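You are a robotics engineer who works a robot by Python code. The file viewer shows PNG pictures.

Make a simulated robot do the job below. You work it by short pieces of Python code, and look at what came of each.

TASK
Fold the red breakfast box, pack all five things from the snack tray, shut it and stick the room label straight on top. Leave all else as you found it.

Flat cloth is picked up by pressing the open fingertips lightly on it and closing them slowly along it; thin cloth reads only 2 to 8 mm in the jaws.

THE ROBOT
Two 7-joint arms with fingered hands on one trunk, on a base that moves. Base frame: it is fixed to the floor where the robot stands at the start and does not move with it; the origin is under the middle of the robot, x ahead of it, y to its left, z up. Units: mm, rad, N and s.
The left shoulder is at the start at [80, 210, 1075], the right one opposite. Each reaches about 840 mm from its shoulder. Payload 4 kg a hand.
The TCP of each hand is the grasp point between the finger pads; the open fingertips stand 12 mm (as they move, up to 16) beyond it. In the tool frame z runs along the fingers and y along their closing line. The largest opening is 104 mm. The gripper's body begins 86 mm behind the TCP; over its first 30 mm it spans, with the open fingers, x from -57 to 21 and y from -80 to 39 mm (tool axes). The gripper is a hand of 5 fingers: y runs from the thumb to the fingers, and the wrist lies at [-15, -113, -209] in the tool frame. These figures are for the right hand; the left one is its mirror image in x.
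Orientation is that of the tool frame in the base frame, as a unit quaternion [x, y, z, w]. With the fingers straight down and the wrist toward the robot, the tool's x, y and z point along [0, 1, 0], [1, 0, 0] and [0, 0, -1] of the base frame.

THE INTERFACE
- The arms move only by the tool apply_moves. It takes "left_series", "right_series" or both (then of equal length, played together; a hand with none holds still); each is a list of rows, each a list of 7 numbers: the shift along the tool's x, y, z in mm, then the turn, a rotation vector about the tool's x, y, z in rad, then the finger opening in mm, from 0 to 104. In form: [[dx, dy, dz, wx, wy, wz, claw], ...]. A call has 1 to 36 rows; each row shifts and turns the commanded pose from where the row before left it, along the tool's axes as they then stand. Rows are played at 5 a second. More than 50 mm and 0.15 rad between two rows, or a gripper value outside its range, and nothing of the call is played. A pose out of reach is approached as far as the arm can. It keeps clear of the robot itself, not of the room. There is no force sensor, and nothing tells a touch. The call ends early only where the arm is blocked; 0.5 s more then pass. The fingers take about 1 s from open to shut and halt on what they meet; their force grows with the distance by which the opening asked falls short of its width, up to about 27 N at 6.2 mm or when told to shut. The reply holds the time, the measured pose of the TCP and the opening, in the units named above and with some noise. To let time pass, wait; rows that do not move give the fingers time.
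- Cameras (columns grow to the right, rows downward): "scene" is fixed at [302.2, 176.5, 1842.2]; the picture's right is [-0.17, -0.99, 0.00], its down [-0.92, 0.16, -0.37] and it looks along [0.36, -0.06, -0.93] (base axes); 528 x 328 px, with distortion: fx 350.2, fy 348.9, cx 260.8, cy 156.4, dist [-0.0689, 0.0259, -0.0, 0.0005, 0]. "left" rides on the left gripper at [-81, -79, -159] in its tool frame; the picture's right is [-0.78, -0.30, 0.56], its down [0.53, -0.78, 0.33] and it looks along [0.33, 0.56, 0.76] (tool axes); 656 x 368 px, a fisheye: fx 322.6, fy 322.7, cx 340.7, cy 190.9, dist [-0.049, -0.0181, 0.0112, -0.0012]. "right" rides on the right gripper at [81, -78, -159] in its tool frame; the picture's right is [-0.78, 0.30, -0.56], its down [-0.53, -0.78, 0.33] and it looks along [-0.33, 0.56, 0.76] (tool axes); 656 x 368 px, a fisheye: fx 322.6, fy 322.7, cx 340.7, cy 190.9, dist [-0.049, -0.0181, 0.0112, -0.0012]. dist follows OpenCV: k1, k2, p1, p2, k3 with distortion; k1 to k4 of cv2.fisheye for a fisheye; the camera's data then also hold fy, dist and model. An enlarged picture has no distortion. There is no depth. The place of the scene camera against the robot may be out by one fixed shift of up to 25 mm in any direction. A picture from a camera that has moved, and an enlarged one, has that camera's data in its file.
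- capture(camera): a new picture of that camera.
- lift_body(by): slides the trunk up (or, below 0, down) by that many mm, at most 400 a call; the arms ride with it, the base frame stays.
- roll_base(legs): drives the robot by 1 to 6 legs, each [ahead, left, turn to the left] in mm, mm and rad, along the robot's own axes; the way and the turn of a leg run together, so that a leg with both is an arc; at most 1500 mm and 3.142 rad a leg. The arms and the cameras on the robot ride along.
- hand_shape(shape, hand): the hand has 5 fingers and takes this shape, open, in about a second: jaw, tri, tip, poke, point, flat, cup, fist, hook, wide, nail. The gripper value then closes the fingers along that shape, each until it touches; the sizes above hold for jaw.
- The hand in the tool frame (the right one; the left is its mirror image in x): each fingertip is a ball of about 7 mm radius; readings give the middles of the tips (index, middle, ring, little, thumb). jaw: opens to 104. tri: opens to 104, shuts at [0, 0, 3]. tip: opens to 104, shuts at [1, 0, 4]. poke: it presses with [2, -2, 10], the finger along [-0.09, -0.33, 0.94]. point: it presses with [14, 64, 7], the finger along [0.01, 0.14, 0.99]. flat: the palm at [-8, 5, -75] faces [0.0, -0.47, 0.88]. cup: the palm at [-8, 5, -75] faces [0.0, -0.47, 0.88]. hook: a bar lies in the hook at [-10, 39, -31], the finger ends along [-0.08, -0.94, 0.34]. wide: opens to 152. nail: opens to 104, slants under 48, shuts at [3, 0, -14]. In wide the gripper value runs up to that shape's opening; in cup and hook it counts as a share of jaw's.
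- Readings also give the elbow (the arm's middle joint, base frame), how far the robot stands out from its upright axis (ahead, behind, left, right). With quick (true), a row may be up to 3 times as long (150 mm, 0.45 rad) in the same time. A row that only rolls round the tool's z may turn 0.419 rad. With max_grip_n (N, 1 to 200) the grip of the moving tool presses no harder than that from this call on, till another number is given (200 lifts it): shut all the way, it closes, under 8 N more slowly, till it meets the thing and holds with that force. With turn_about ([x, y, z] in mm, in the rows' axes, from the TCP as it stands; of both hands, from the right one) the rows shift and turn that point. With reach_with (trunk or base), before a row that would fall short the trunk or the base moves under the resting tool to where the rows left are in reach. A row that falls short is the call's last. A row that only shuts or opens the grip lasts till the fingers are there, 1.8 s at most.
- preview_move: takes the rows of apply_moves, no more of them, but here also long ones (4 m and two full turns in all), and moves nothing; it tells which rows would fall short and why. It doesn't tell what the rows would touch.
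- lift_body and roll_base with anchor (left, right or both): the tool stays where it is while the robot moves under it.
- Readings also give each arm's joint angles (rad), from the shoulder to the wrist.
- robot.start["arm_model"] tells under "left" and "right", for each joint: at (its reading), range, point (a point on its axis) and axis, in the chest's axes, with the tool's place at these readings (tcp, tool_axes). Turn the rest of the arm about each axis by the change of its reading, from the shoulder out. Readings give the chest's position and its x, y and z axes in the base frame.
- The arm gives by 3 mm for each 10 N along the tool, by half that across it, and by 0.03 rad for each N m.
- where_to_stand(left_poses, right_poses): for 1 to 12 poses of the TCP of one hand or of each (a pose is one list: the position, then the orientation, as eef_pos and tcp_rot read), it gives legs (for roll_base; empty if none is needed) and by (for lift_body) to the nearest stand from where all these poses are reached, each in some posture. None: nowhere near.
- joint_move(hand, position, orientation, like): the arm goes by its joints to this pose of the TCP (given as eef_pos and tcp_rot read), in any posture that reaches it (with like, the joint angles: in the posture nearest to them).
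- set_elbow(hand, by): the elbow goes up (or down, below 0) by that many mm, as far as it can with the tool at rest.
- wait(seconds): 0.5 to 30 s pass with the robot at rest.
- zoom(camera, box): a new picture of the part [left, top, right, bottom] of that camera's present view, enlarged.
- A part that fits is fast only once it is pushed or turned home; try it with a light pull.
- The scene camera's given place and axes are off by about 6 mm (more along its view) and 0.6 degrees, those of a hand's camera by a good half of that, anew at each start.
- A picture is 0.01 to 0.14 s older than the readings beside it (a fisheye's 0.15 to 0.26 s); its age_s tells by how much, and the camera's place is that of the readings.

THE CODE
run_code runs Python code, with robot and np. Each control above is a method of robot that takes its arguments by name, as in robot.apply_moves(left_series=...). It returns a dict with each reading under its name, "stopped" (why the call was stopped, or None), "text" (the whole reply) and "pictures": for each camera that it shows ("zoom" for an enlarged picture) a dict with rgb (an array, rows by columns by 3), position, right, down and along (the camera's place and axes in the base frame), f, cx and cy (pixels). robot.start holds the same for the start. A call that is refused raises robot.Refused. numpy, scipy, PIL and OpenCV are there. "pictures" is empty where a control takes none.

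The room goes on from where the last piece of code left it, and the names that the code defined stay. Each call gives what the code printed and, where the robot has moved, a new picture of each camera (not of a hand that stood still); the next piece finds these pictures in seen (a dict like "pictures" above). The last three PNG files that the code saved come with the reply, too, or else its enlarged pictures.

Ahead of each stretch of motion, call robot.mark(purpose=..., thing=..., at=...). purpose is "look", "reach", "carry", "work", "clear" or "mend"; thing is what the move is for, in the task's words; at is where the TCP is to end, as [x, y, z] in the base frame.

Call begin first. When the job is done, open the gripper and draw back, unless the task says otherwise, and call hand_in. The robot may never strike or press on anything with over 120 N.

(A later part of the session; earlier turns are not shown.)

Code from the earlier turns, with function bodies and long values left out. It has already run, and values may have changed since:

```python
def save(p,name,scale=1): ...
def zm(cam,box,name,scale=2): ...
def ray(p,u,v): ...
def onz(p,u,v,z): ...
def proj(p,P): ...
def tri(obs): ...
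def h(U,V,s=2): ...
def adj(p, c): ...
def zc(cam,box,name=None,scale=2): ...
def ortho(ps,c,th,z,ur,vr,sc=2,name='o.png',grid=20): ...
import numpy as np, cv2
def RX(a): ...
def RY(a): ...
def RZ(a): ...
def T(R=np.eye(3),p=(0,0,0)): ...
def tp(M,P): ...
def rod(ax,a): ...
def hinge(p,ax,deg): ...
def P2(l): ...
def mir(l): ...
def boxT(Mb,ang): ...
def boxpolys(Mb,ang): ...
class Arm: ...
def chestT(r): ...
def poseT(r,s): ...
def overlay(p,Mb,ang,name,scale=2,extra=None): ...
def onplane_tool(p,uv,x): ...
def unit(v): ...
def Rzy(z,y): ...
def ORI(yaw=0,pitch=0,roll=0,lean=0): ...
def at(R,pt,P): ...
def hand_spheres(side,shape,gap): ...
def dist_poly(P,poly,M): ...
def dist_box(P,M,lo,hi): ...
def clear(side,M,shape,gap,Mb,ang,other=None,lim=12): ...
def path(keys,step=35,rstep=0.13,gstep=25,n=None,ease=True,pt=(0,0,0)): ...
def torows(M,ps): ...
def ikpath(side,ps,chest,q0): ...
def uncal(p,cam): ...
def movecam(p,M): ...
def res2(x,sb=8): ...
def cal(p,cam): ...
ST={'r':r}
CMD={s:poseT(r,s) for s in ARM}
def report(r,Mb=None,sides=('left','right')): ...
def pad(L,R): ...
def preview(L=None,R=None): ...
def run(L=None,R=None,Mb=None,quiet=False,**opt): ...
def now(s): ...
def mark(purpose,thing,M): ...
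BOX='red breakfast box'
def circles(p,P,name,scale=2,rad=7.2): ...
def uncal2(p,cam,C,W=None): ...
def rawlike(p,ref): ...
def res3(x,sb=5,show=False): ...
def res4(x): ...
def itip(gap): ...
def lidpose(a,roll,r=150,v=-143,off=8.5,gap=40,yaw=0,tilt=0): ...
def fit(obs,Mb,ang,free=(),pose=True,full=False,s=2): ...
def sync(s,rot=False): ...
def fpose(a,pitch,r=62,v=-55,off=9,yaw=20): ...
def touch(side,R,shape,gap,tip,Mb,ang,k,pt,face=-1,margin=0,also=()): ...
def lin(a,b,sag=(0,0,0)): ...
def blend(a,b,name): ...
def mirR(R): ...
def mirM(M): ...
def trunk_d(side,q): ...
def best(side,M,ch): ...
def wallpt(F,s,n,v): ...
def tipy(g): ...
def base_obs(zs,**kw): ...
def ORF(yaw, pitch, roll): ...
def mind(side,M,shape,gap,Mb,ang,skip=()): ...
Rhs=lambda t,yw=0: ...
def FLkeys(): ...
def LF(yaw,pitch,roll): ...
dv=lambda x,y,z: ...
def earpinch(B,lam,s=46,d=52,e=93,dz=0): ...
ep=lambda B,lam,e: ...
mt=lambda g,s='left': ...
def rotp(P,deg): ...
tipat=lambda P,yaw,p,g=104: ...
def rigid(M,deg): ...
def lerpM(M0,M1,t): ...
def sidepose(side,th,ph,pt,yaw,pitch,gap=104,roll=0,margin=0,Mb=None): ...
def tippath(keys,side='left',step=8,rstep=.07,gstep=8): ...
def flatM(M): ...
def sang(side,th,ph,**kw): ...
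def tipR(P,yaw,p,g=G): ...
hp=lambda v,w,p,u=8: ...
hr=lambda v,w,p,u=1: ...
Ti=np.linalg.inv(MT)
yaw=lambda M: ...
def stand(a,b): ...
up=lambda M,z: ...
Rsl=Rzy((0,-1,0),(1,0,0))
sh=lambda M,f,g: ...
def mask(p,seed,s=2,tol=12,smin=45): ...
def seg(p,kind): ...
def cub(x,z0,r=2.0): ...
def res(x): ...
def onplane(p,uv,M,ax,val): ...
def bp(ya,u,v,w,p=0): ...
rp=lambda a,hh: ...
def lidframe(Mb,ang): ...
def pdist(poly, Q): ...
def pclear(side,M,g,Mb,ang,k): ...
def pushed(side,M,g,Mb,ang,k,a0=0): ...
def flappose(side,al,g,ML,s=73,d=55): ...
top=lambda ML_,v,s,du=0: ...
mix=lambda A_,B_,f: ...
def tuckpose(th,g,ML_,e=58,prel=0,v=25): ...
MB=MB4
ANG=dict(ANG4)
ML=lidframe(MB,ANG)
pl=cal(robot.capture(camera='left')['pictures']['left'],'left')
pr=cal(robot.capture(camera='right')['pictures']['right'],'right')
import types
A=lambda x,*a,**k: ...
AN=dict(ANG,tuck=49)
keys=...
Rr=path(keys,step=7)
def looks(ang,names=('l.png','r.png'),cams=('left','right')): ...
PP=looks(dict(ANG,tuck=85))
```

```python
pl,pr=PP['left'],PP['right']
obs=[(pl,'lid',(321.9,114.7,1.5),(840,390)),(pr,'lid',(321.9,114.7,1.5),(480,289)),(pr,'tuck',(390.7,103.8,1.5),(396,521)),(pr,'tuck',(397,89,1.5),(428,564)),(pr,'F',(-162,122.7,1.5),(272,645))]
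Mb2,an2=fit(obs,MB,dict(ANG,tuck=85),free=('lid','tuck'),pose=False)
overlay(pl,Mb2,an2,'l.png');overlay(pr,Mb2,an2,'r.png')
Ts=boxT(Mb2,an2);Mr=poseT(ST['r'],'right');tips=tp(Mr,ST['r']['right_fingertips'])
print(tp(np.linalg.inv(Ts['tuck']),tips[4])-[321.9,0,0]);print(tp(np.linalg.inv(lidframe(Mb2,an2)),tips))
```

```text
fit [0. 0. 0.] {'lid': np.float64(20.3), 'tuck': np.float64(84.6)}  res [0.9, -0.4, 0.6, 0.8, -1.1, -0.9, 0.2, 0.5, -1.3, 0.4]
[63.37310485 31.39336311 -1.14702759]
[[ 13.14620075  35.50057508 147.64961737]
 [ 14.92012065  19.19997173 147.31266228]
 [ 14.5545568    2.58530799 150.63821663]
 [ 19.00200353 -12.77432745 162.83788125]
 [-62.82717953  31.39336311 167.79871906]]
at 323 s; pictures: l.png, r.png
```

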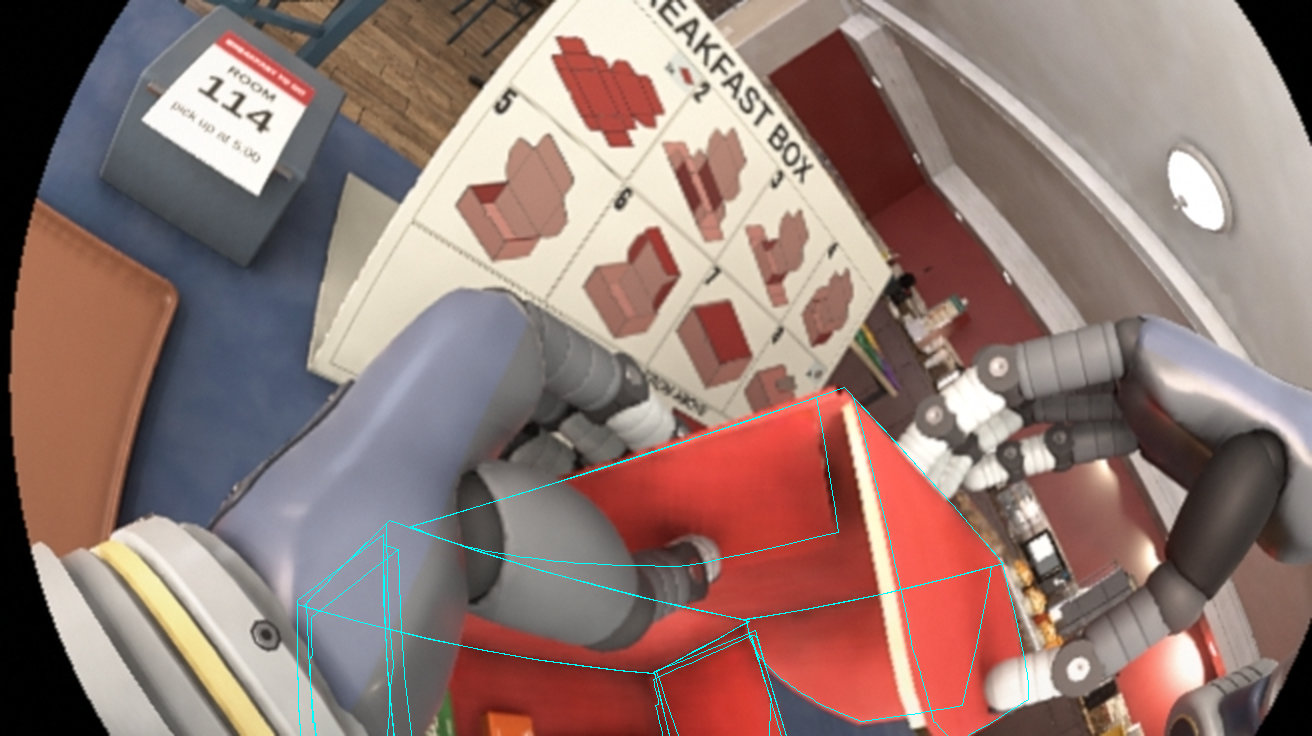

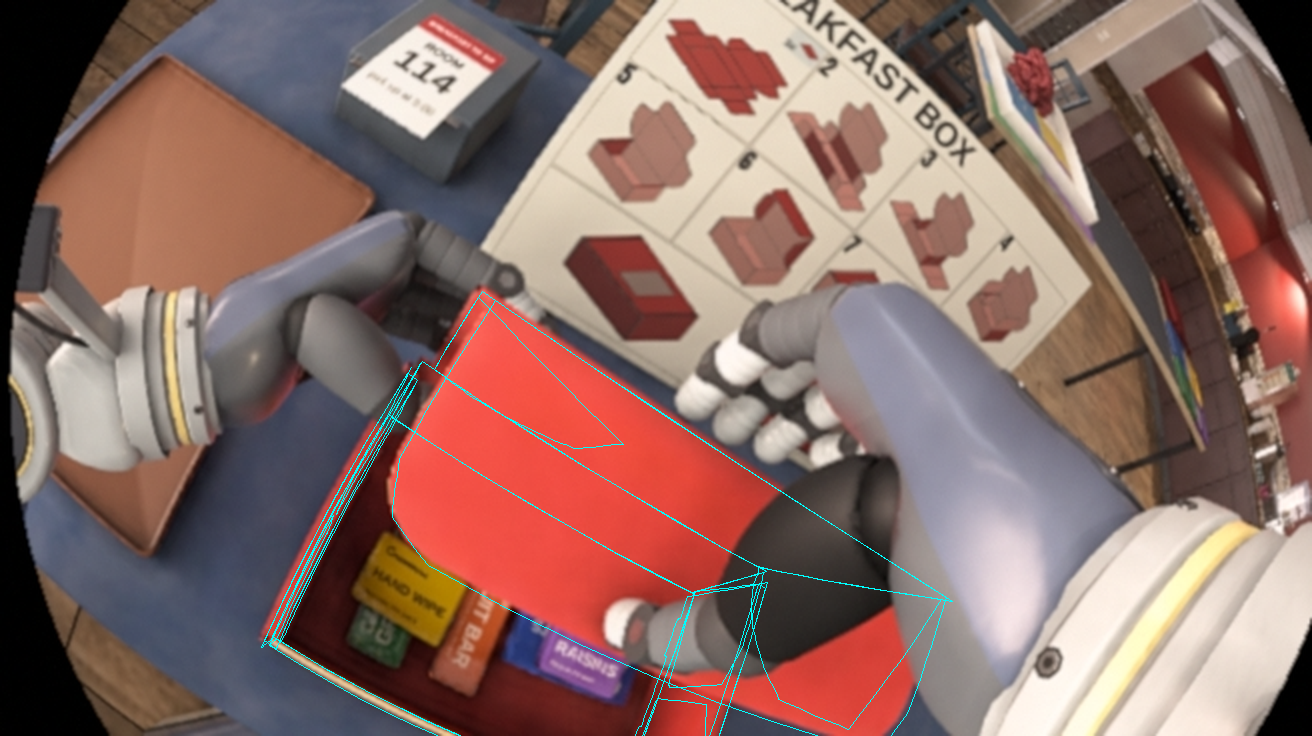

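```python
ANG.update(lid=an2['lid'],tuck=an2['tuck'])
def wedge(th,e,prel,ML_,v=30,nf=8.8):
    a=np.radians(th);tn=-e*np.sin(a)+8.8*np.cos(a);p=np.radians(prel)
    g=(nf-tn)/np.cos(p)-14.6
    return tuckpose(th,g,ML_,e=e,prel=prel,v=v),g
ML1=lidframe(MB,dict(ANG,lid=21.5));ML2=lidframe(MB,dict(ANG,lid=23))
keys=[now('right'),wedge(92,60,-18,ML1,nf=9.5),wedge(99,54,-20,ML2,nf=8),wedge(105,49,-22,ML2,nf=7.5)]
for (M,g),th,ld in zip(keys,(85,92,99,105),(20.3,21.5,23,23)):
    print(tp(np.linalg.inv(MB),M[:3,3]).round(1),round(g,1),clear('right',M,'jaw',g,MB,dict(ANG,tuck=th,lid=ld)))
S1,n1=hand_spheres('right','jaw',keys[-1][1]);S2,n2=hand_spheres('left','jaw',11)
P1=tp(keys[-1][0],S1[:,:3]);P2_=tp(CMD['left'],S2[:,:3])
D=np.linalg.norm(P1[:,None]-P2_[None],axis=2)-S1[:,3][:,None]-S2[:,3][None];i,j=np.unravel_index(D.argmin(),D.shape);print(D.min(),n1[i],n2[j])
print(tp(np.linalg.inv(ML2)@keys[-1][0],S1[:,:3]).round(0).tolist(),n1)
```

```text
[ 28.2  30.  232.8] 64.0 [('lid', 'itip', 5.7), ('tuck', 'ttip', -5.2)]
[ 23.8  30.  227.3] 58.8 [('lid', 'itip', -0.0), ('tuck', 'ttip', 0.1)]
[ 24.   30.  219.8] 52.1 [('lid', 'itip', -1.6), ('tuck', 'ttip', 0.1), ('dL', 'itip', 10.2)]
[ 27.6  30.  216.2] 47.0 [('lid', 'itip', -2.1), ('tuck', 'ttip', 0.1), ('dL', 'itip', 8.1)]
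37.17249732832713 itip ttip
[[32.0, 36.0, 202.0], [30.0, 36.0, 192.0], [27.0, 36.0, 182.0], [25.0, 36.0, 172.0], [23.0, 36.0, 162.0], [20.0, 36.0, 156.0], [17.0, 36.0, 150.0], [13.0, 36.0, 144.0], [11.0, 36.0, 140.0], [9.0, 36.0, 135.0], [7.0, 36.0, 131.0], [38.0, 19.0, 204.0], [38.0, 19.0, 194.0], [37.0, 19.0, 183.0], [37.0, 19.0, 172.0], [37.0, 19.0, 162.0], [31.0, 19.0, 155.0], [26.0, 19.0, 149.0], [20.0, 19.0, 142.0], [16.0, 19.0, 138.0], [11.0, 19.0, 135.0], [7.0, 19.0, 131.0], [34.0, 2.0, 203.0], [33.0, 2.0, 193.0], [32.0, 2.0, 183.0], [31.0, 2.0, 173.0], [30.0, 2.0, 164.0], [26.0, 2.0, 158.0], [22.0, 2.0, 152.0], [18.0, 3.0, 146.0], [15.0, 3.0, 142.0], [12.0, 3.0, 138.0], [9.0, 3.0, 134.0], [27.0, -13.0, 204.0], [26.0, -13.0, 197.0], [25.0, -13.0, 190.0], [25.0, -13.0, 183.0], [24.0, -13.0, 175.0], [22.0, -13.0, 170.0], [20.0, -13.0, 165.0], [19.0, -12.0, 159.0], [17.0, -12.0, 156.0], [16.0, -12.0, 152.0], [15.0, -12.0, 148.0], [-14.0, 30.0, 232.0], [-19.0, 30.0, 223.0], [-24.0, 30.0, 215.0], [-29.0, 30.0, 207.0], [-35.0, 30.0, 198.0], [-38.0, 30.0, 190.0], [-42.0, 30.0, 181.0], [-45.0, 30.0, 172.0], [-47.0, 30.0, 167.0], [-48.0, 30.0, 161.0], [-50.0, 30.0, 155.0], [27.0, -12.0, 213.0], [27.0, 5.0, 213.0], [27.0, 22.0, 213.0], [27.0, 38.0, 213.0], [18.0, -10.0, 224.0], [18.0, 6.0, 224.0], [18.0, 22.0, 224.0], [18.0, 36.0, 224.0], [9.0, -9.0, 236.0], [9.0, 6.0, 236.0], [9.0, 21.0, 236.0], [9.0, 35.0, 236.0], [-0.0, -7.0, 247.0], [-0.0, 7.0, 247.0], [-0.0, 20.0, 247.0], [-0.0, 34.0, 247.0], [-9.0, -6.0, 258.0], [-9.0, 7.0, 258.0], [-9.0, 20.0, 258.0], [-9.0, 32.0, 258.0], [-19.0, 15.0, 278.0], [-28.0, 15.0, 313.0], [-38.0, 15.0, 348.0], [-47.0, 15.0, 382.0], [-36.0, 115.0, 333.0], [-34.0, 85.0, 326.0], [-33.0, 65.0, 323.0]] ['i0', 'i0', 'i0', 'i0', 'i1', 'i1', 'i1',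 'i2', 'i2', 'i2', 'itip', 'm0', 'm0', 'm0', 'm0', 'm1', 'm1', 'm1', 'm2', 'm2', 'm2', 'mtip', 'r0', 'r0', 'r0', 'r0', 'r1', 'r1', 'r1', 'r2', 'r2', 'r2', 'rtip', 'l0', 'l0', 'l0', 'l0', 'l1', 'l1', 'l1', 'l2', 'l2', 'l2', 'ltip', 't0', 't0', 't0', 't0', 't1', 't1', 't1', 't2', 't2', 't2', 'ttip', 'palm', 'palm', 'palm', 'palm', 'palm', 'palm', 'palm', 'palm', 'palm', 'palm', 'palm', 'palm', 'palm', 'palm', 'palm', 'palm', 'palm', 'palm', 'palm', 'palm', 'wrist', 'wrist', 'wrist', 'wrist', 'cam', 'cam', 'cam']
at 323 s; pictures: none, as the robot has not moved
```

```python
Rr=path(keys,step=4,gstep=3.4)
print([round(g,1) for M,g in Rr])
mark('work',BOX,Rr[-1][0])
r=run(R=Rr+[Rr[-1]]*2,Mb=MB)
PP=looks(dict(ANG,tuck=105,lid=23))
```

```text
[62.7, 60.1, 57.4, 54.4, 51.4, 48.5, 47.0]
right tcp [ 26.5  29.4 219.1] err [-1.2 -0.6  2.9] [ 0.004 -0.005 -0.001] gap 40.6 q [ 0.24  1.73 -1.24  1.44  1.15 -1.7   1.13]
    tips tool [[6.2, 30.0, 4.2], [-10.4, 29.6, 2.9], [-26.7, 29.7, 0.1], [-43.1, 27.4, -12.8], [0.4, -18.8, 1.9]] 
    tips [[56.0, 35.6, 212.5], [55.7, 19.0, 213.7], [56.0, 2.7, 216.5], [54.8, -13.8, 229.4], [7.6, 29.9, 218.7]]
t 325.5 stopped None chest [32.3, 305.1, 1076.9]
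Traceback (most recent call last):
  File "code228", line 5, in <module>
    PP=looks(dict(ANG,tuck=105,lid=23))
  File "code225", line 6, in looks
    p_=cal(robot.capture(camera=c_)['pictures'][c_],c_);overlay(p_,MB,ang,n_);out[c_]=p_
                                                        ~~~~~~~^^^^^^^^^^^^^^
  File "code10", line 76, in overlay
    for k,P in boxpolys(Mb,ang).items():
               ~~~~~~~~^^^^^^^^
TypeError: 'numpy.ndarray' object is not callable
at 326 s; pictures: scene, right
```

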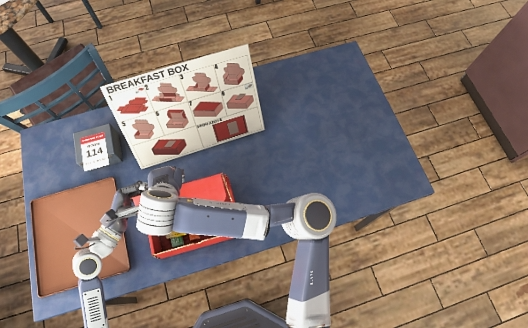

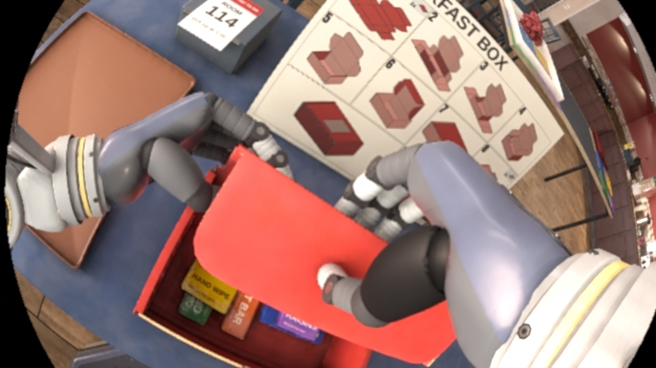

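```python
def users(nm_):
    o=[]
    def rec(co): return nm_ in co.co_names or any(rec(c) for c in co.co_consts if hasattr(c,'co_names'))
    return [k for k,v in globals().items() if isinstance(v,types.FunctionType) and rec(v.__code__)]
for nm_ in ('D','P1','S1','S2','n1','n2','i','j','keys','Ts','Mr','tips','obs','th','ld','g','M','r'): print(nm_,users(nm_))
import dis
dis.dis(globals()[users('D')[0]])
```

```text
D ['hinge', 'lidpose', 'fpose', 'wallpt', 'ORF', 'Rhs', 'FLkeys', 'rotp', 'rigid']
P1 []
S1 []
S2 []
n1 []
n2 []
i []
j []
keys []
Ts []
Mr []
tips []
obs []
th []
ld []
g []
M []
r []
 17           RESUME                   0

 18           LOAD_GLOBAL              1 (A + NULL)
              LOAD_FAST                1 (ax)
              LOAD_GLOBAL              2 (float)
              CALL                     2
              STORE_FAST_LOAD_FAST    17 (ax, ax)
              LOAD_GLOBAL              4 (np)
              LOAD_ATTR                6 (linalg)
              LOAD_ATTR                9 (norm + NULL|self)
              LOAD_FAST                1 (ax)
              CALL                     1
              BINARY_OP               11 (/)
              STORE_FAST               1 (ax)
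              LOAD_GLOBAL             11 (rod + NULL)
              LOAD_FAST                1 (ax)
              LOAD_GLOBAL             13 (D + NULL)
              LOAD_FAST                2 (deg)
              CALL                     1
              CALL                     2
              STORE_FAST               3 (R)
              LOAD_GLOBAL             15 (T + NULL)
              LOAD_FAST                3 (R)
              LOAD_GLOBAL              1 (A + NULL)
              LOAD_FAST                0 (p)
              LOAD_GLOBAL              2 (float)
              CALL                     2
              LOAD_FAST                3 (R)
              LOAD_GLOBAL              1 (A + NULL)
              LOAD_FAST                0 (p)
              LOAD_GLOBAL              2 (float)
              CALL                     2
              BINARY_OP                4 (@)
              BINARY_OP               10 (-)
              CALL                     2
              RETURN_VALUE
at 326 s; pictures: none, as the robot has not moved
```

```python
D=np.radians
KEEP={k:v for k,v in globals().items() if (isinstance(v,types.FunctionType) or k in('A','D','ZM','PAN','MT','Ti','LAB','Rsl','Rsr')) and k not in('f',)}
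def restore():
    for k,v in KEEP.items():
        if not callable(globals().get(k)) and callable(v): globals()[k]=v;print('restored',k)
PP=looks(dict(ANG,tuck=105,lid=23))
print(robot.capture(camera='left')['text'][:1200])
```

```text
taken
at 326 s; pictures: l.png, r.png
```

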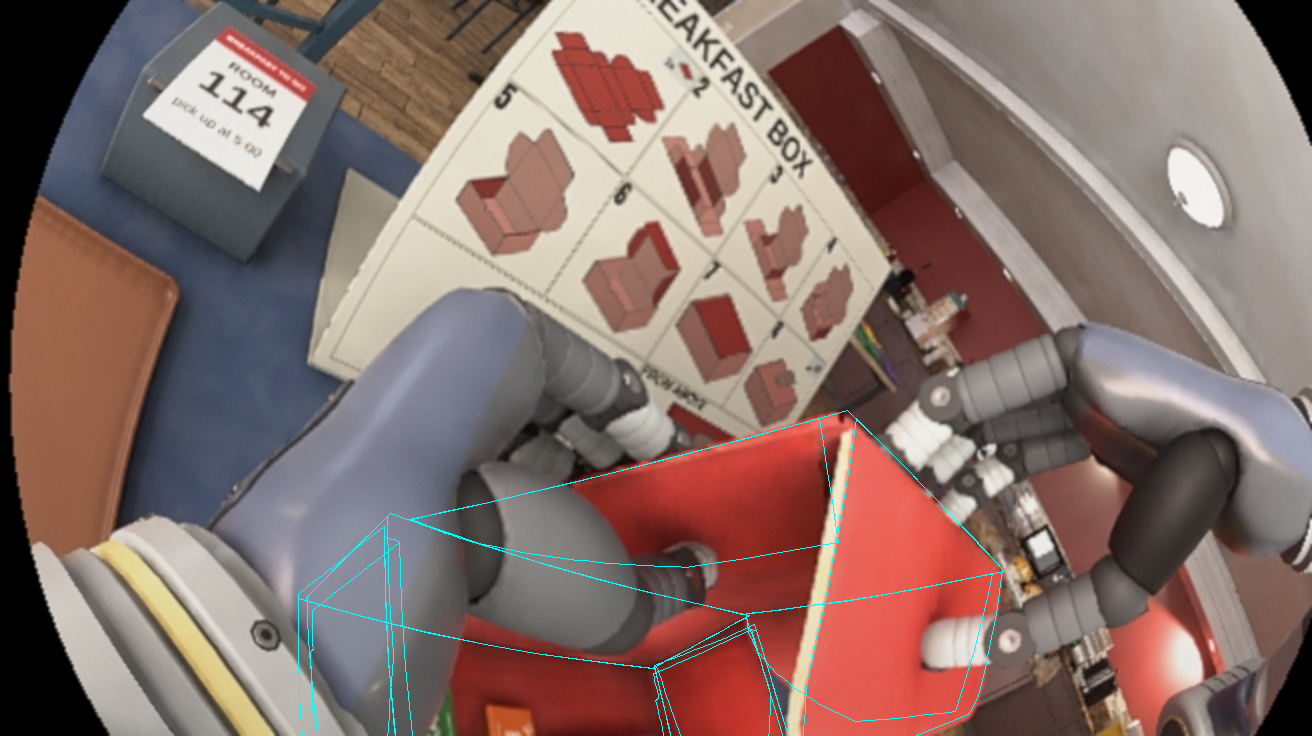

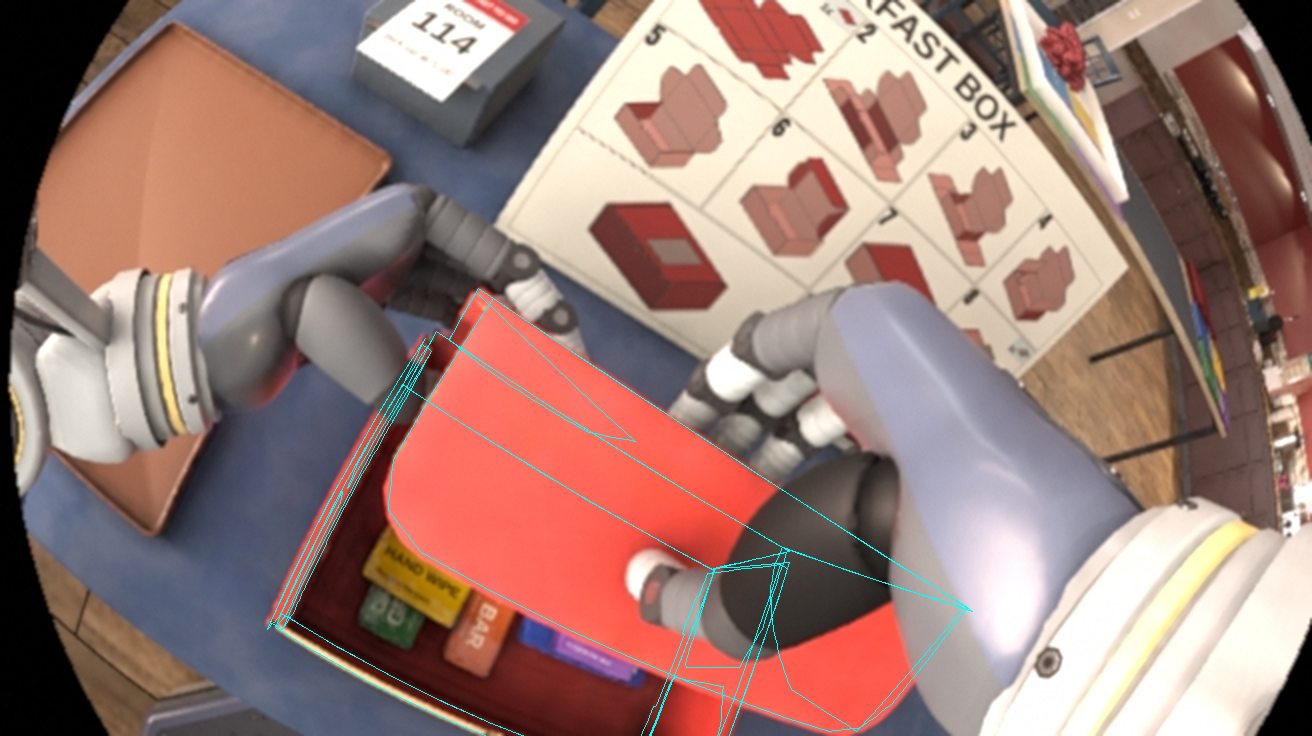

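```python
ANG.update(lid=23,tuck=105.5);ML=lidframe(MB,ANG)
rr=ST['r'];print(tp(np.linalg.inv(ML)@poseT(rr,'left'),rr['left_fingertips']).round(1));print(tp(np.linalg.inv(ML)@poseT(rr,'right'),rr['right_fingertips']).round(1))
print(Rsl.round(2), (ML[:3,:3].T@CMD['left'][:3,:3]).round(2), tp(np.linalg.inv(ML),CMD['left'][:3,3]))
arc=[(160,34),(140,52),(118,66),(96,78),(78,88)]
kl=[now('left')]+[(flappose('left',al,g_,ML,s=88,d=46),g_) for al,g_ in arc]
for (M_,g_),al in zip(kl,[174]+[a_ for a_,_ in arc]):
    print(al,tp(np.linalg.inv(MB),M_[:3,3]).round(1),clear('left',M_,'jaw',g_,MB,dict(ANG,dL=max(al,87))))
def backstop(yw,tilt,g,v,w,B=84,pen=0):
    R_=RZ(yw)@Rsl@RY(tilt)
    tip=A([81.1+(w-1.5)/np.tan(D(B))+8.8-pen,v,w])
    return MB@T(R_,tip-R_@A([-6,g/2+7.3,3]))
for tilt in (30,-30):
    M_=backstop(-45,tilt,100,60,58);print(tilt,(MB[:3,:3].T@M_[:3,:3]).round(2))
```

```text
[[ 10.3  72.2  92.2]
 [  8.5  71.8  76.7]
 [  7.6  73.1  59.2]
 [  8.3  86.8  43.4]
 [-11.4  69.5  90.2]]
[[  6.   35.6 134. ]
 [  6.   19.  135.3]
 [  7.1   2.7 137.8]
 [  9.7 -13.8 150.5]
 [-38.5  29.9 154.2]]
[[ 0.  1.  0.]
 [ 0.  0. -1.]
 [-1.  0.  0.]] [[-0.33  0.94  0.1 ]
 [-0.    0.1  -0.99]
 [-0.94 -0.33 -0.03]] [ 7.37751929 72.45764215 88.32915697]
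174 [ 70.7  72.5 169.3] [('lid', 'ttip', -8.6), ('dL', 't2', -8.4)]
160 [ 64.1  77.  166.9] [('dL', 'ttip', 0.3)]
140 [ 60.9  87.6 165.9] [('dL', 'ttip', 0.1)]
118 [ 59.5 103.4 165.5] [('dL', 'ttip', 0.1)]
96 [ 63.4 121.1 166.7] [('dL', 'ttip', 0.2)]
78 [ 71.6 135.4 169.2] [('dL', 'ttip', 7.4)]
30 [[ 0.35  0.71 -0.61]
 [ 0.35 -0.71 -0.61]
 [-0.87  0.   -0.5 ]]
-30 [[-0.35  0.71 -0.61]
 [-0.35 -0.71 -0.61]
 [-0.87  0.    0.5 ]]
at 326 s; pictures: none, as the robot has not moved
```

```python
def thumbpose(al,g,R_,ML_,s=88,d=46):
    a=D(al);tip=tp(ML_,A([-d*np.sin(a)+8.8*np.cos(a),114.7+d*np.cos(a)+8.8*np.sin(a),s]))
    return T(R_,tip-R_@A([0,-(g/2+7.3),2.5]))
R0=CMD['left'][:3,:3]
for yw,tilt,v_,w_ in((-45,30,55,60),(-45,35,60,60),(-40,30,65,62),(-35,30,70,62),(-45,40,55,60)):
    M_=backstop(yw,tilt,104,v_,w_)
    S_,n_=hand_spheres('left','jaw',104);Q_=tp(np.linalg.inv(MB)@M_,S_[:,:3])
    print(yw,tilt,v_,w_,'minw',(Q_[:,2]-S_[:,3]).min().round(1),'thumb',Q_[n_.index('ttip')].round(0),'wrist',tp(Ti@M_,A([15,-113,-209])).round(0))
    for ld,in((23,),(50,),(70,),(96,)):
        print('   ',ld,clear('left',M_,'jaw',104,MB,dict(ANG,dL=88,lid=ld)))
    print('   ',best('left',M_,chestT(ST['r'])))
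```

```text
-45 30 55 60 minw 21.4 thumb [ 15. 141.  55.] wrist [ 265. 1047.  148.]
    23 [('B', 'itip', -0.2), ('lid', 'i1', 6.1), ('eBL', 'ttip', 9.9), ('oL', 'ttip', 7.0)]
    50 [('B', 'itip', -0.2), ('lid', 'i1', 6.1), ('eBL', 'ttip', 9.9), ('oL', 'ttip', 7.0)]
    70 [('B', 'itip', -0.2), ('lid', 'i1', 6.1), ('eBL', 'ttip', 9.9), ('oL', 'ttip', 7.0)]
    96 [('B', 'itip', -0.2), ('lid', 'i1', 6.1), ('eBL', 'ttip', 9.9), ('oL', 'ttip', 7.0)]
    0.47
-45 35 60 60 minw 25.3 thumb [ 15. 147.  56.] wrist [ 259. 1046.  164.]
    23 [('B', 'itip', -0.2), ('lid', 'i1', 4.3), ('dL', 'i0', 11.8)]
    50 [('B', 'itip', -0.2), ('lid', 'i1', 4.3)]
    70 [('B', 'itip', -0.2), ('lid', 'i1', 4.3)]
    96 [('B', 'itip', -0.2), ('lid', 'i1', 4.3)]
    0.52
-40 30 65 62 minw 23.4 thumb [  8. 144.  57.] wrist [ 243. 1058.  150.]
    23 [('B', 'itip', -0.3), ('lid', 'i1', 3.2), ('dL', 'i0', 6.8), ('eBL', 'i0', 10.0), ('oL', 'ttip', 9.6)]
    50 [('B', 'itip', -0.3), ('lid', 'i1', 3.2), ('dL', 'i0', 7.7), ('eBL', 'i0', 10.0), ('oL', 'ttip', 9.6)]
    70 [('B', 'itip', -0.3), ('lid', 'i1', 3.2), ('dL', 'i0', 8.2), ('eBL', 'i0', 10.0), ('oL', 'ttip', 9.6)]
    96 [('B', 'itip', -0.3), ('lid', 'i1', 3.2), ('dL', 'i0', 8.5), ('eBL', 'i0', 10.0), ('oL', 'ttip', 9.6)]
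    0.55
-35 30 70 62 minw 23.4 thumb [  2. 141.  57.] wrist [ 221. 1062.  150.]
    23 [('B', 'i2', -1.1), ('lid', 'i1', 0.3), ('dL', 'i0', 1.9), ('eBL', 'i0', 4.4), ('eFL', 'ttip', 10.2), ('oL', 'ttip', 6.6)]
    50 [('B', 'i2', -1.1), ('lid', 'i1', 0.3), ('dL', 'i0', 2.9), ('eBL', 'i0', 4.4), ('eFL', 'ttip', 10.2), ('oL', 'ttip', 6.6)]
    70 [('B', 'i2', -1.1), ('lid', 'i1', 0.3), ('dL', 'i0', 3.4), ('eBL', 'i0', 4.4), ('eFL', 'ttip', 10.2), ('oL', 'ttip', 6.6)]
    96 [('B', 'i2', -1.1), ('lid', 'i1', 0.3), ('dL', 'i0', 3.7), ('eBL', 'i0', 4.4), ('eFL', 'ttip', 10.2), ('oL', 'ttip', 6.6)]
    0.63
-45 40 55 60 minw 28.7 thumb [ 16. 142.  56.] wrist [ 252. 1034.  180.]
    23 [('B', 'itip', -0.2), ('lid', 'i1', 2.5), ('eBL', 'ttip', 10.5), ('oL', 'ttip', 7.5)]
    50 [('B', 'itip', -0.2), ('lid', 'i1', 2.5), ('eBL', 'ttip', 10.5), ('oL', 'ttip', 7.5)]
    70 [('B', 'itip', -0.2), ('lid', 'i1', 2.5), ('eBL', 'ttip', 10.5), ('oL', 'ttip', 7.5)]
    96 [('B', 'itip', -0.2), ('lid', 'i1', 2.5), ('eBL', 'ttip', 10.5), ('oL', 'ttip', 7.5)]
    0.57
at 326 s; pictures: none, as the robot has not moved
```

```python
BS=backstop(-45,30,104,56,52);RB=BS[:3,:3]
arc=[(160,32,0.0),(140,50,0.03),(118,66,0.10),(96,80,0.2),(76,92,0.32)]
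kl=[now('left')]+[(thumbpose(al,g_,mix(R0,RB,f_),ML),g_) for al,g_,f_ in arc]
for (M_,g_),al in zip(kl,[174]+[a_[0] for a_ in arc]):
    print(al,tp(np.linalg.inv(MB),M_[:3,3]).round(1),clear('left',M_,'jaw',g_,MB,dict(ANG,dL=max(al,87))))
Ll=path(kl,step=8,gstep=9)
print([round(g_) for _,g_ in Ll])
preview(L=Ll)
```

```text
174 [ 70.7  72.5 169.3] [('lid', 'ttip', -8.6), ('dL', 't2', -8.4)]
160 [ 63.7  79.4 158.9] [('lid', 'l1', -5.4), ('dL', 'l1', -5.3)]
140 [ 61.   90.2 155.2] [('lid', 'l2', -0.6), ('dL', 'l2', -0.6)]
118 [ 61.2 104.5 153.1] [('lid', 'ltip', 11.5), ('dL', 'ttip', 0.1)]
96 [ 66.5 118.5 153.5] [('dL', 'ttip', 0.2)]
76 [ 76.1 128.1 156. ] [('dL', 'ttip', 8.9)]
[4, 13, 22, 31, 40, 49, 58, 67, 74, 82, 89, 92]
12 rows: every row is in reach
left fingertips at the last pose, as now bent (base frame): [[601.0, 461.0, 941.0], [605.0, 462.0, 925.0], [611.0, 465.0, 909.0], [618.0, 480.0, 897.0], [581.0, 462.0, 931.0]]
at 326 s; pictures: scene
```

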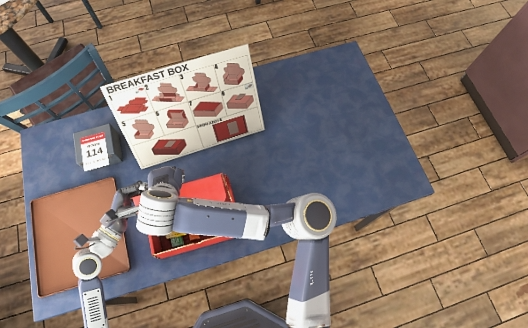

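```python
arc=[(170,30,0.0),(158,46,0.0),(140,60,0.03),(118,72,0.10),(96,84,0.2),(76,94,0.32)]
kl=[now('left')]+[(thumbpose(al,g_,mix(R0,RB,f_),ML,s=90),g_) for al,g_,f_ in arc]
for (M_,g_),al in zip(kl,[174]+[a_[0] for a_ in arc]):
    print(al,tp(np.linalg.inv(MB),M_[:3,3]).round(1),clear('left',M_,'jaw',g_,MB,dict(ANG,dL=max(al,87))))
Ll=path(kl,step=8,gstep=11)
print([round(g_) for _,g_ in Ll])
mark('clear',BOX,Ll[-1][0])
r=run(L=Ll,Mb=MB,max_grip_n=200)
report(r,MB,['right'])
PP=looks(dict(ANG,dL=87))
```

```text
174 [ 70.7  72.5 169.3] [('lid', 'ttip', -8.6), ('dL', 't2', -8.4)]
170 [ 69.2  75.7 163. ] [('lid', 'l1', -0.2), ('dL', 'l1', -0.2)]
158 [ 68.8  81.  160.1] [('lid', 'l1', 3.5), ('dL', 'ttip', 0.2)]
140 [ 65.4  90.6 156.9] [('lid', 'l2', 7.6), ('dL', 'ttip', 0.1)]
118 [ 63.6 104.6 155. ] [('dL', 'ttip', 0.2)]
96 [ 67.9 118.4 155.4] [('dL', 'ttip', 0.3)]
76 [ 76.5 128.  157.9] [('dL', 'ttip', 9.0)]
[5, 16, 27, 38, 48, 58, 66, 72, 79, 85, 91, 94]
left tcp [ 75.  128.4 157.7] err [-1.6  0.4 -0.2] [-0.001  0.001 -0.004] gap 95.1 q [ 0.61  0.73 -0.6   1.3   1.7  -1.16  0.3 ]
    tips tool [[-6.3, 54.0, 3.5], [10.9, 53.7, 3.9], [27.6, 54.1, -0.8], [42.6, 52.6, -16.6], [-0.2, -55.2, 3.6]] 
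    tips [[127.3, 115.1, 164.6], [127.8, 117.2, 147.5], [129.7, 124.2, 131.8], [131.5, 142.0, 119.3], [20.0, 134.1, 156.1]]
t 328.8 stopped None chest [31.5, 306.9, 1075.6]
right tcp [ 25.8  30.3 218.5] err [-1.8  0.3  2.3] [ 0.003  0.002 -0.001] gap 44.2 q [ 0.24  1.73 -1.23  1.44  1.16 -1.71  1.13]
    tips tool [[6.2, 30.0, 4.2], [-11.4, 29.6, 4.2], [-26.7, 30.7, -0.6], [-43.1, 27.4, -12.8], [0.1, -28.4, 2.2]] 
    tips [[55.4, 36.5, 211.7], [54.9, 18.9, 211.6], [56.4, 3.6, 216.3], [54.2, -12.9, 228.7], [-2.6, 30.4, 218.8]]
t 328.8 stopped None chest [31.5, 306.9, 1075.6]
at 329 s; pictures: scene, left, l.png, r.png
```

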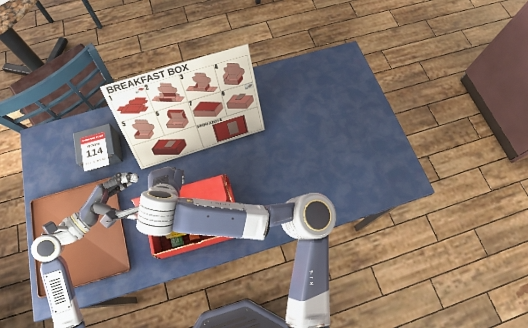

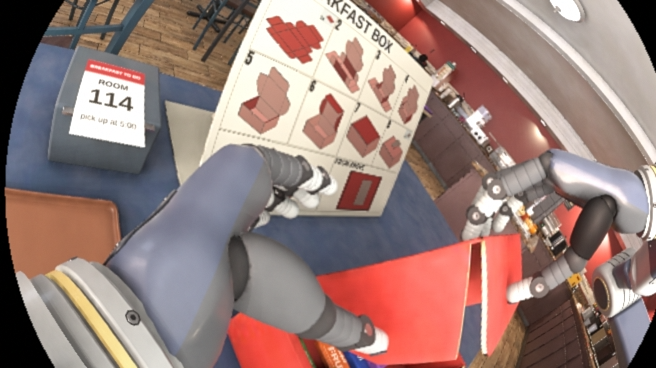

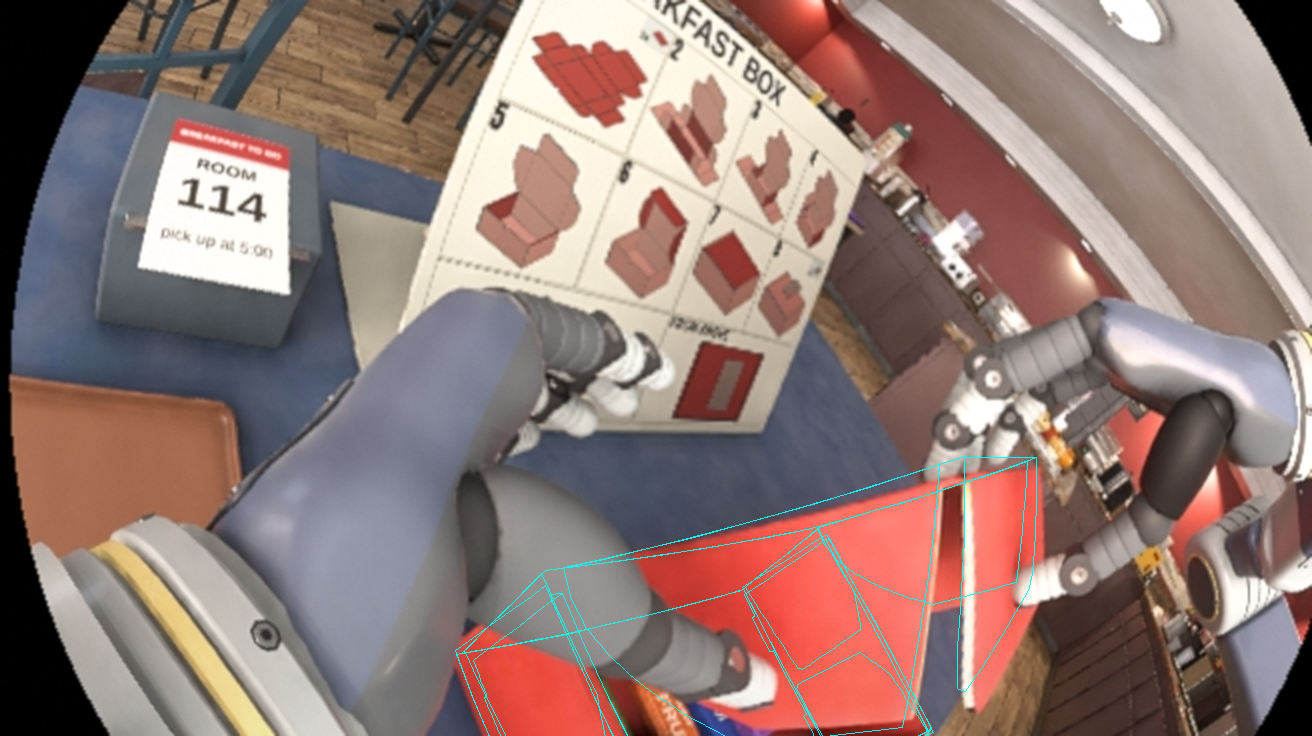

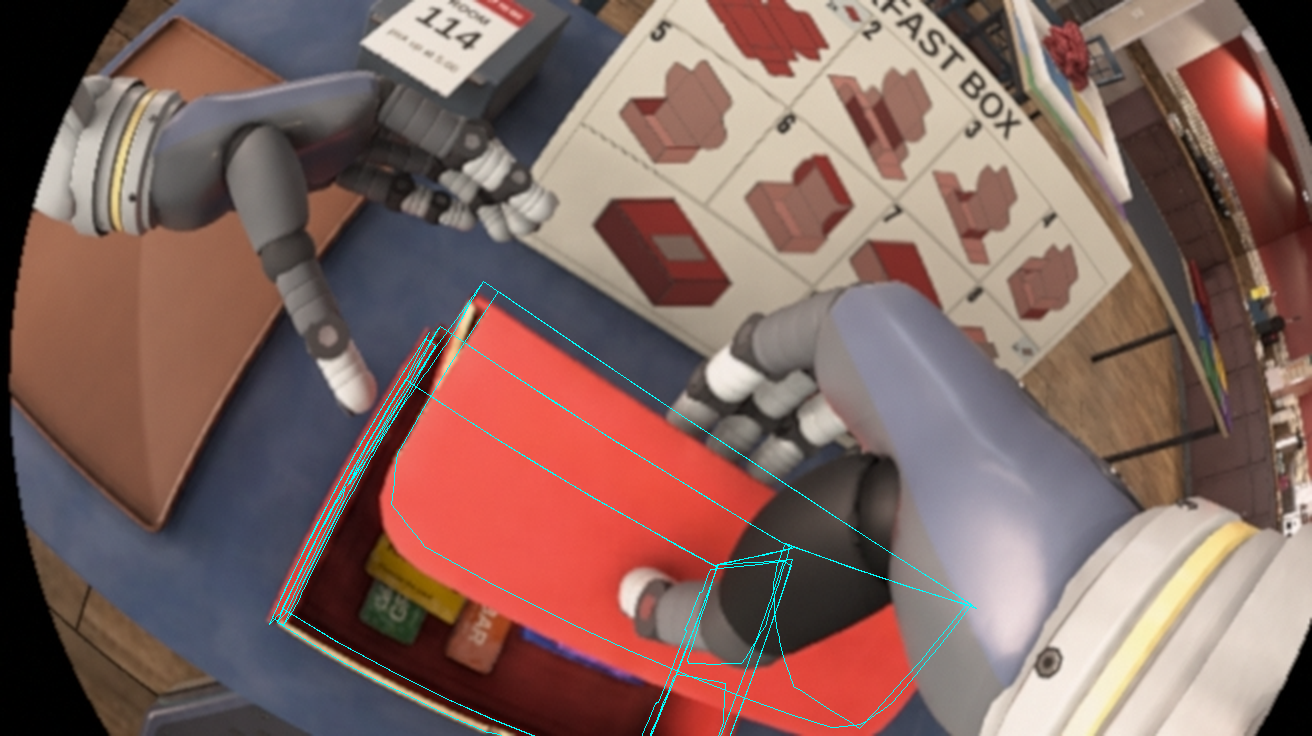

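```python
pl,pr=PP['left'],PP['right']
obs=[(pl,'lid',(321.9,114.7,1.5),(961,476)),(pr,'lid',(321.9,114.7,1.5),(477,297)),(pr,'tuck',(390.7,103.8,1.5),(386,520)),(pr,'tuck',(397,89,1.5),(418,565)),(pr,'F',(-162,122.7,1.5),(277,621)),(pl,'dL',(289.8,186,1.5),(915,722)),(pl,'tuck',(390.7,103.8,1.5),(968,705))]
Mb2,an2=fit(obs,MB,dict(ANG,dL=90),free=('lid','tuck','dL'),pose=False)
zs=zc('scene',[130,160,260,270],None)
overlay(zs,Mb2,an2,'s.png')
Ts=boxT(Mb2,an2);Mr=poseT(ST['r'],'right');tips=tp(Mr,ST['r']['right_fingertips'])
print(tp(np.linalg.inv(Ts['tuck']),tips[4])-[321.9,0,0]);print(tp(np.linalg.inv(lidframe(Mb2,an2)),tips))
BS=backstop(-45,30,104,56,52,pen=-2.5)
k1=T(mix(R0,RB,0.7),tp(MB,(70,118,105)));k2=BS.copy();k2[:3,3]+=MB[:3,:3]@A([9,6,10])
kl=[now('left'),(k1,104),(k2,104),(BS,104)]
Ll=path(kl,step=18)
for M_,g_ in Ll: print(tp(np.linalg.inv(MB),M_[:3,3]).round(0),clear('left',M_,'jaw',g_,Mb2,an2))
preview(L=Ll)
```

```text
fit [0. 0. 0.] {'lid': np.float64(24.7), 'tuck': np.float64(101.6), 'dL': np.float64(98.6)}  res [1.2, -0.4, -1.0, -0.2, -0.9, 0.5, -0.4, -0.5, -0.0, 0.7, -0.9, -0.4, -0.1, -0.5]
[42.72469841 30.4301572  -6.60508169]
[[  9.14121236  36.47087186 133.16271657]
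 [  8.73379319  18.87142997 133.27957033]
 [ 11.64667999   3.55443774 137.18403439]
 [ 13.52960453 -12.88201416 149.63343776]
 [-43.46325201  30.4301572  158.61954463]]
[ 75. 127. 150.] []
[ 73. 124. 135.] []
[ 71. 121. 119.] []
[ 70. 118. 103.] []
[ 70. 115.  86.] []
[ 69. 111.  68.] []
[ 66. 106.  54.] [('B', 'itip', 8.3), ('oL', 'ttip', 11.8)]
[ 60. 102.  48.] [('B', 'itip', 2.2), ('lid', 'i1', 11.4), ('eBL', 'ttip', 10.9), ('oL', 'ttip', 8.0)]
8 rows: every row is in reach
left fingertips at the last pose, as now bent (base frame): [[620.0, 396.0, 832.0], [626.0, 403.0, 817.0], [633.0, 412.0, 805.0], [646.0, 430.0, 800.0], [538.0, 468.0, 827.0]]
at 329 s; pictures: scene, s.png
```

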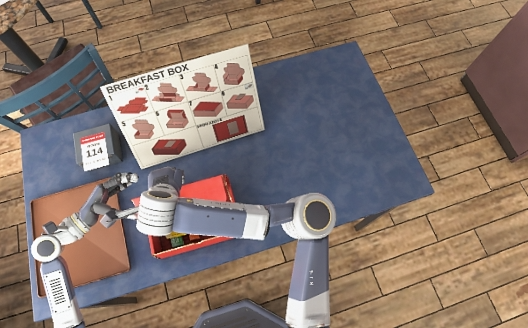

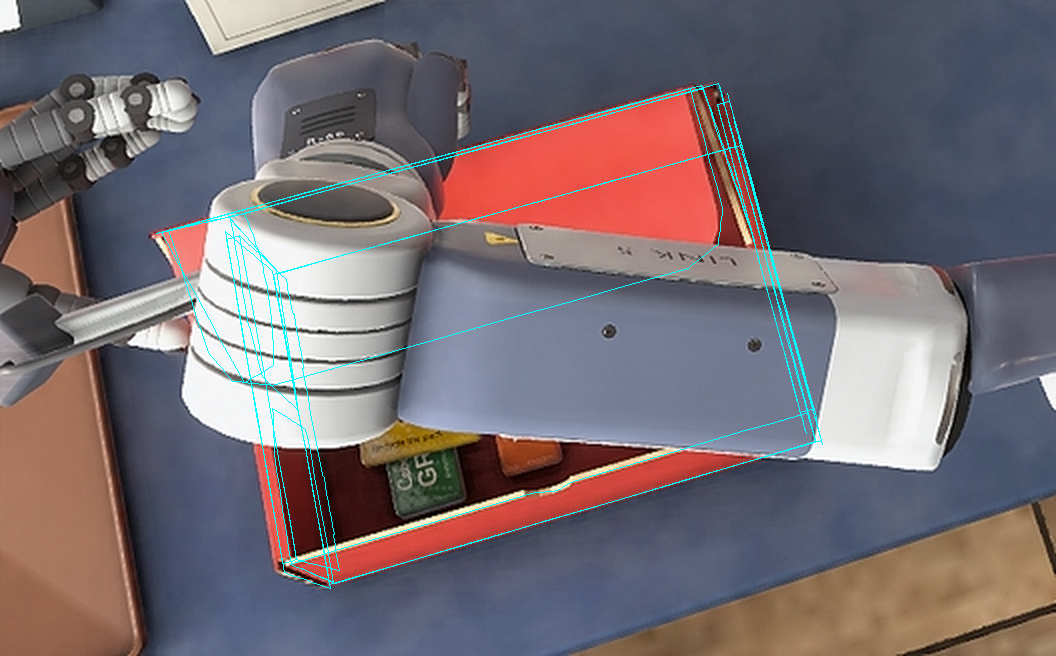

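```python
ANG.update(lid=an2['lid'],tuck=an2['tuck'],dL=an2['dL']);ML=lidframe(MB,ANG)
REL=np.linalg.inv(ML)@CMD['right'];print(REL.round(2))
thumb_t=A([0.1,-28.4,2.2]);fing_t=A([-2,30,4.2])
def lidhand(ld,dprel=0,dz=0,dn=0,B=None):
    an=dict(ANG,lid=ld); 
    if B: an['B']=B
    Ml=lidframe(MB,an);R_=ORI(0,dprel)@ORI(0,0).T
    pv=tp(REL,thumb_t)
    return Ml@T(np.eye(3),pv+A([dn,0,dz]))@T(R_,(0,0,0))@T(np.eye(3),-pv)@REL
for ld in (24.7,40,50,60,66,76):
    for dp in (0,-10):
        M_=lidhand(ld,dp);Rb=MB[:3,:3].T@M_[:3,:3]
        print(ld,dp,'pitch',np.degrees(np.arctan2(Rb[0,2],-Rb[2,2])).round(1),'tcp',tp(np.linalg.inv(MB),M_[:3,3]).round(0),'best',best('right',M_,chestT(ST['r'])))
    Ts=boxT(MB,dict(ANG,lid=ld));print('    tip',tp(np.linalg.inv(MB)@Ts['tuck'],(397,0,0)).round(1))
Rr=[(lidhand(ld),47) for ld in np.linspace(24.7,76,14)[1:]]
preview(R=Rr)
```

```text
[[  0.     0.92  -0.4  -15.68]
 [  1.    -0.    -0.    30.  ]
 [ -0.    -0.4   -0.92 146.34]
 [  0.     0.     0.     1.  ]]
24.7 0 pitch -5.0 tcp [ 28.  30. 216.] best 0.34
24.7 -10 pitch -15.0 tcp [ 27.  30. 211.] best 0.32
    tip [-27.2   0.  196.9]
40 0 pitch 10.3 tcp [ -5.  30. 195.] best 0.36
40 -10 pitch 0.3 tcp [ -4.  30. 190.] best 0.36
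    tip [-53.2  -0.  162. ]
50 0 pitch 20.3 tcp [-23.  30. 177.] best 0.36
50 -10 pitch 10.3 tcp [-22.  30. 172.] best 0.37
    tip [-64.8  -0.  136. ]
60 0 pitch 30.3 tcp [-38.  30. 156.] best 0.32
60 -10 pitch 20.3 tcp [-36.  30. 152.] best 0.37
    tip [-71.7   0.  108.4]
66 0 pitch 36.3 tcp [-45.  30. 142.] best 0.44
66 -10 pitch 26.3 tcp [-42.  30. 138.] best 0.35
    tip [-73.5  -0.   91.4]
76 0 pitch 46.3 tcp [-53.  30. 118.] best 0.46
76 -10 pitch 36.3 tcp [-50.  30. 114.] best 0.45
    tip [-72.6  -0.   63. ]
13 rows: every row is in reach
right fingertips at the last pose, as now bent (base frame): [[502.0, 358.0, 917.0], [504.0, 342.0, 917.0], [503.0, 325.0, 920.0], [494.0, 308.0, 926.0], [461.0, 348.0, 875.0]]
at 329 s; pictures: scene
```

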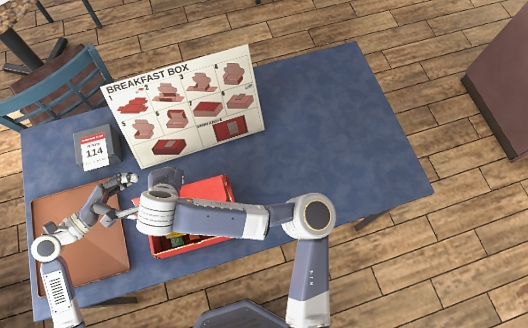

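```python
n_=len(Ll)+2
Ll=path(kl,n=n_)
ss=np.linspace(0,1,n_+1)[1:];ee=ss**2*(3-2*ss)
Rr=[(lidhand(24.7+(46-24.7)*e_,dz=-1.0*e_),47) for e_ in ee]
preview(L=Ll,R=Rr)
mark('work',BOX,Rr[-1][0])
r=run(L=Ll,R=Rr,Mb=MB)
PP=looks(dict(ANG,lid=46))
zs=zc('scene',[130,160,260,270],None);overlay(zs,MB,dict(ANG,lid=46),'s.png')
```

```text
10 rows: every row is in reach
left fingertips at the last pose, as now bent (base frame): [[620.0, 396.0, 832.0], [626.0, 403.0, 817.0], [633.0, 412.0, 804.0], [646.0, 430.0, 800.0], [538.0, 468.0, 827.0]]
right fingertips at the last pose, as now bent (base frame): [[545.0, 363.0, 968.0], [547.0, 346.0, 968.0], [548.0, 330.0, 972.0], [543.0, 314.0, 983.0], [490.0, 351.0, 953.0]]
left tcp [ 59.  102.8  48.9] err [-0.7  0.9  0.6] [-0.002 -0.006  0.   ] gap 101.5 q [ 0.31  1.06 -0.68  0.57  1.74 -1.59 -0.4 ]
    tips tool [[-5.2, 58.6, 3.1], [11.4, 58.8, 4.0], [27.8, 59.4, -0.2], [43.4, 54.6, -18.3], [0.8, -58.7, 2.5]] 
    tips [[96.7, 57.7, 52.2], [102.2, 62.8, 37.4], [111.1, 70.7, 25.3], [124.3, 90.7, 20.9], [16.2, 143.1, 46.6]]
right tcp [-17.8  29.6 184.9] err [-1.8 -0.4  1.1] [0.002 0.003 0.004] gap 44.4 q [ 0.31  1.67 -1.4   1.94  0.78 -1.71  1.53]
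    tips tool [[6.2, 30.0, 4.2], [-11.4, 29.6, 4.2], [-26.7, 30.7, -0.6], [-43.1, 27.4, -12.8], [0.1, -28.4, 2.2]] 
    tips [[12.2, 36.0, 189.2], [11.9, 18.4, 189.1], [11.7, 3.1, 194.0], [5.2, -13.4, 204.7], [-44.4, 29.6, 174.9]]
t 331.3 stopped None chest [33.2, 305.5, 1076.5]
at 331 s; pictures: scene, right, left, l.png, r.png, s.png
```

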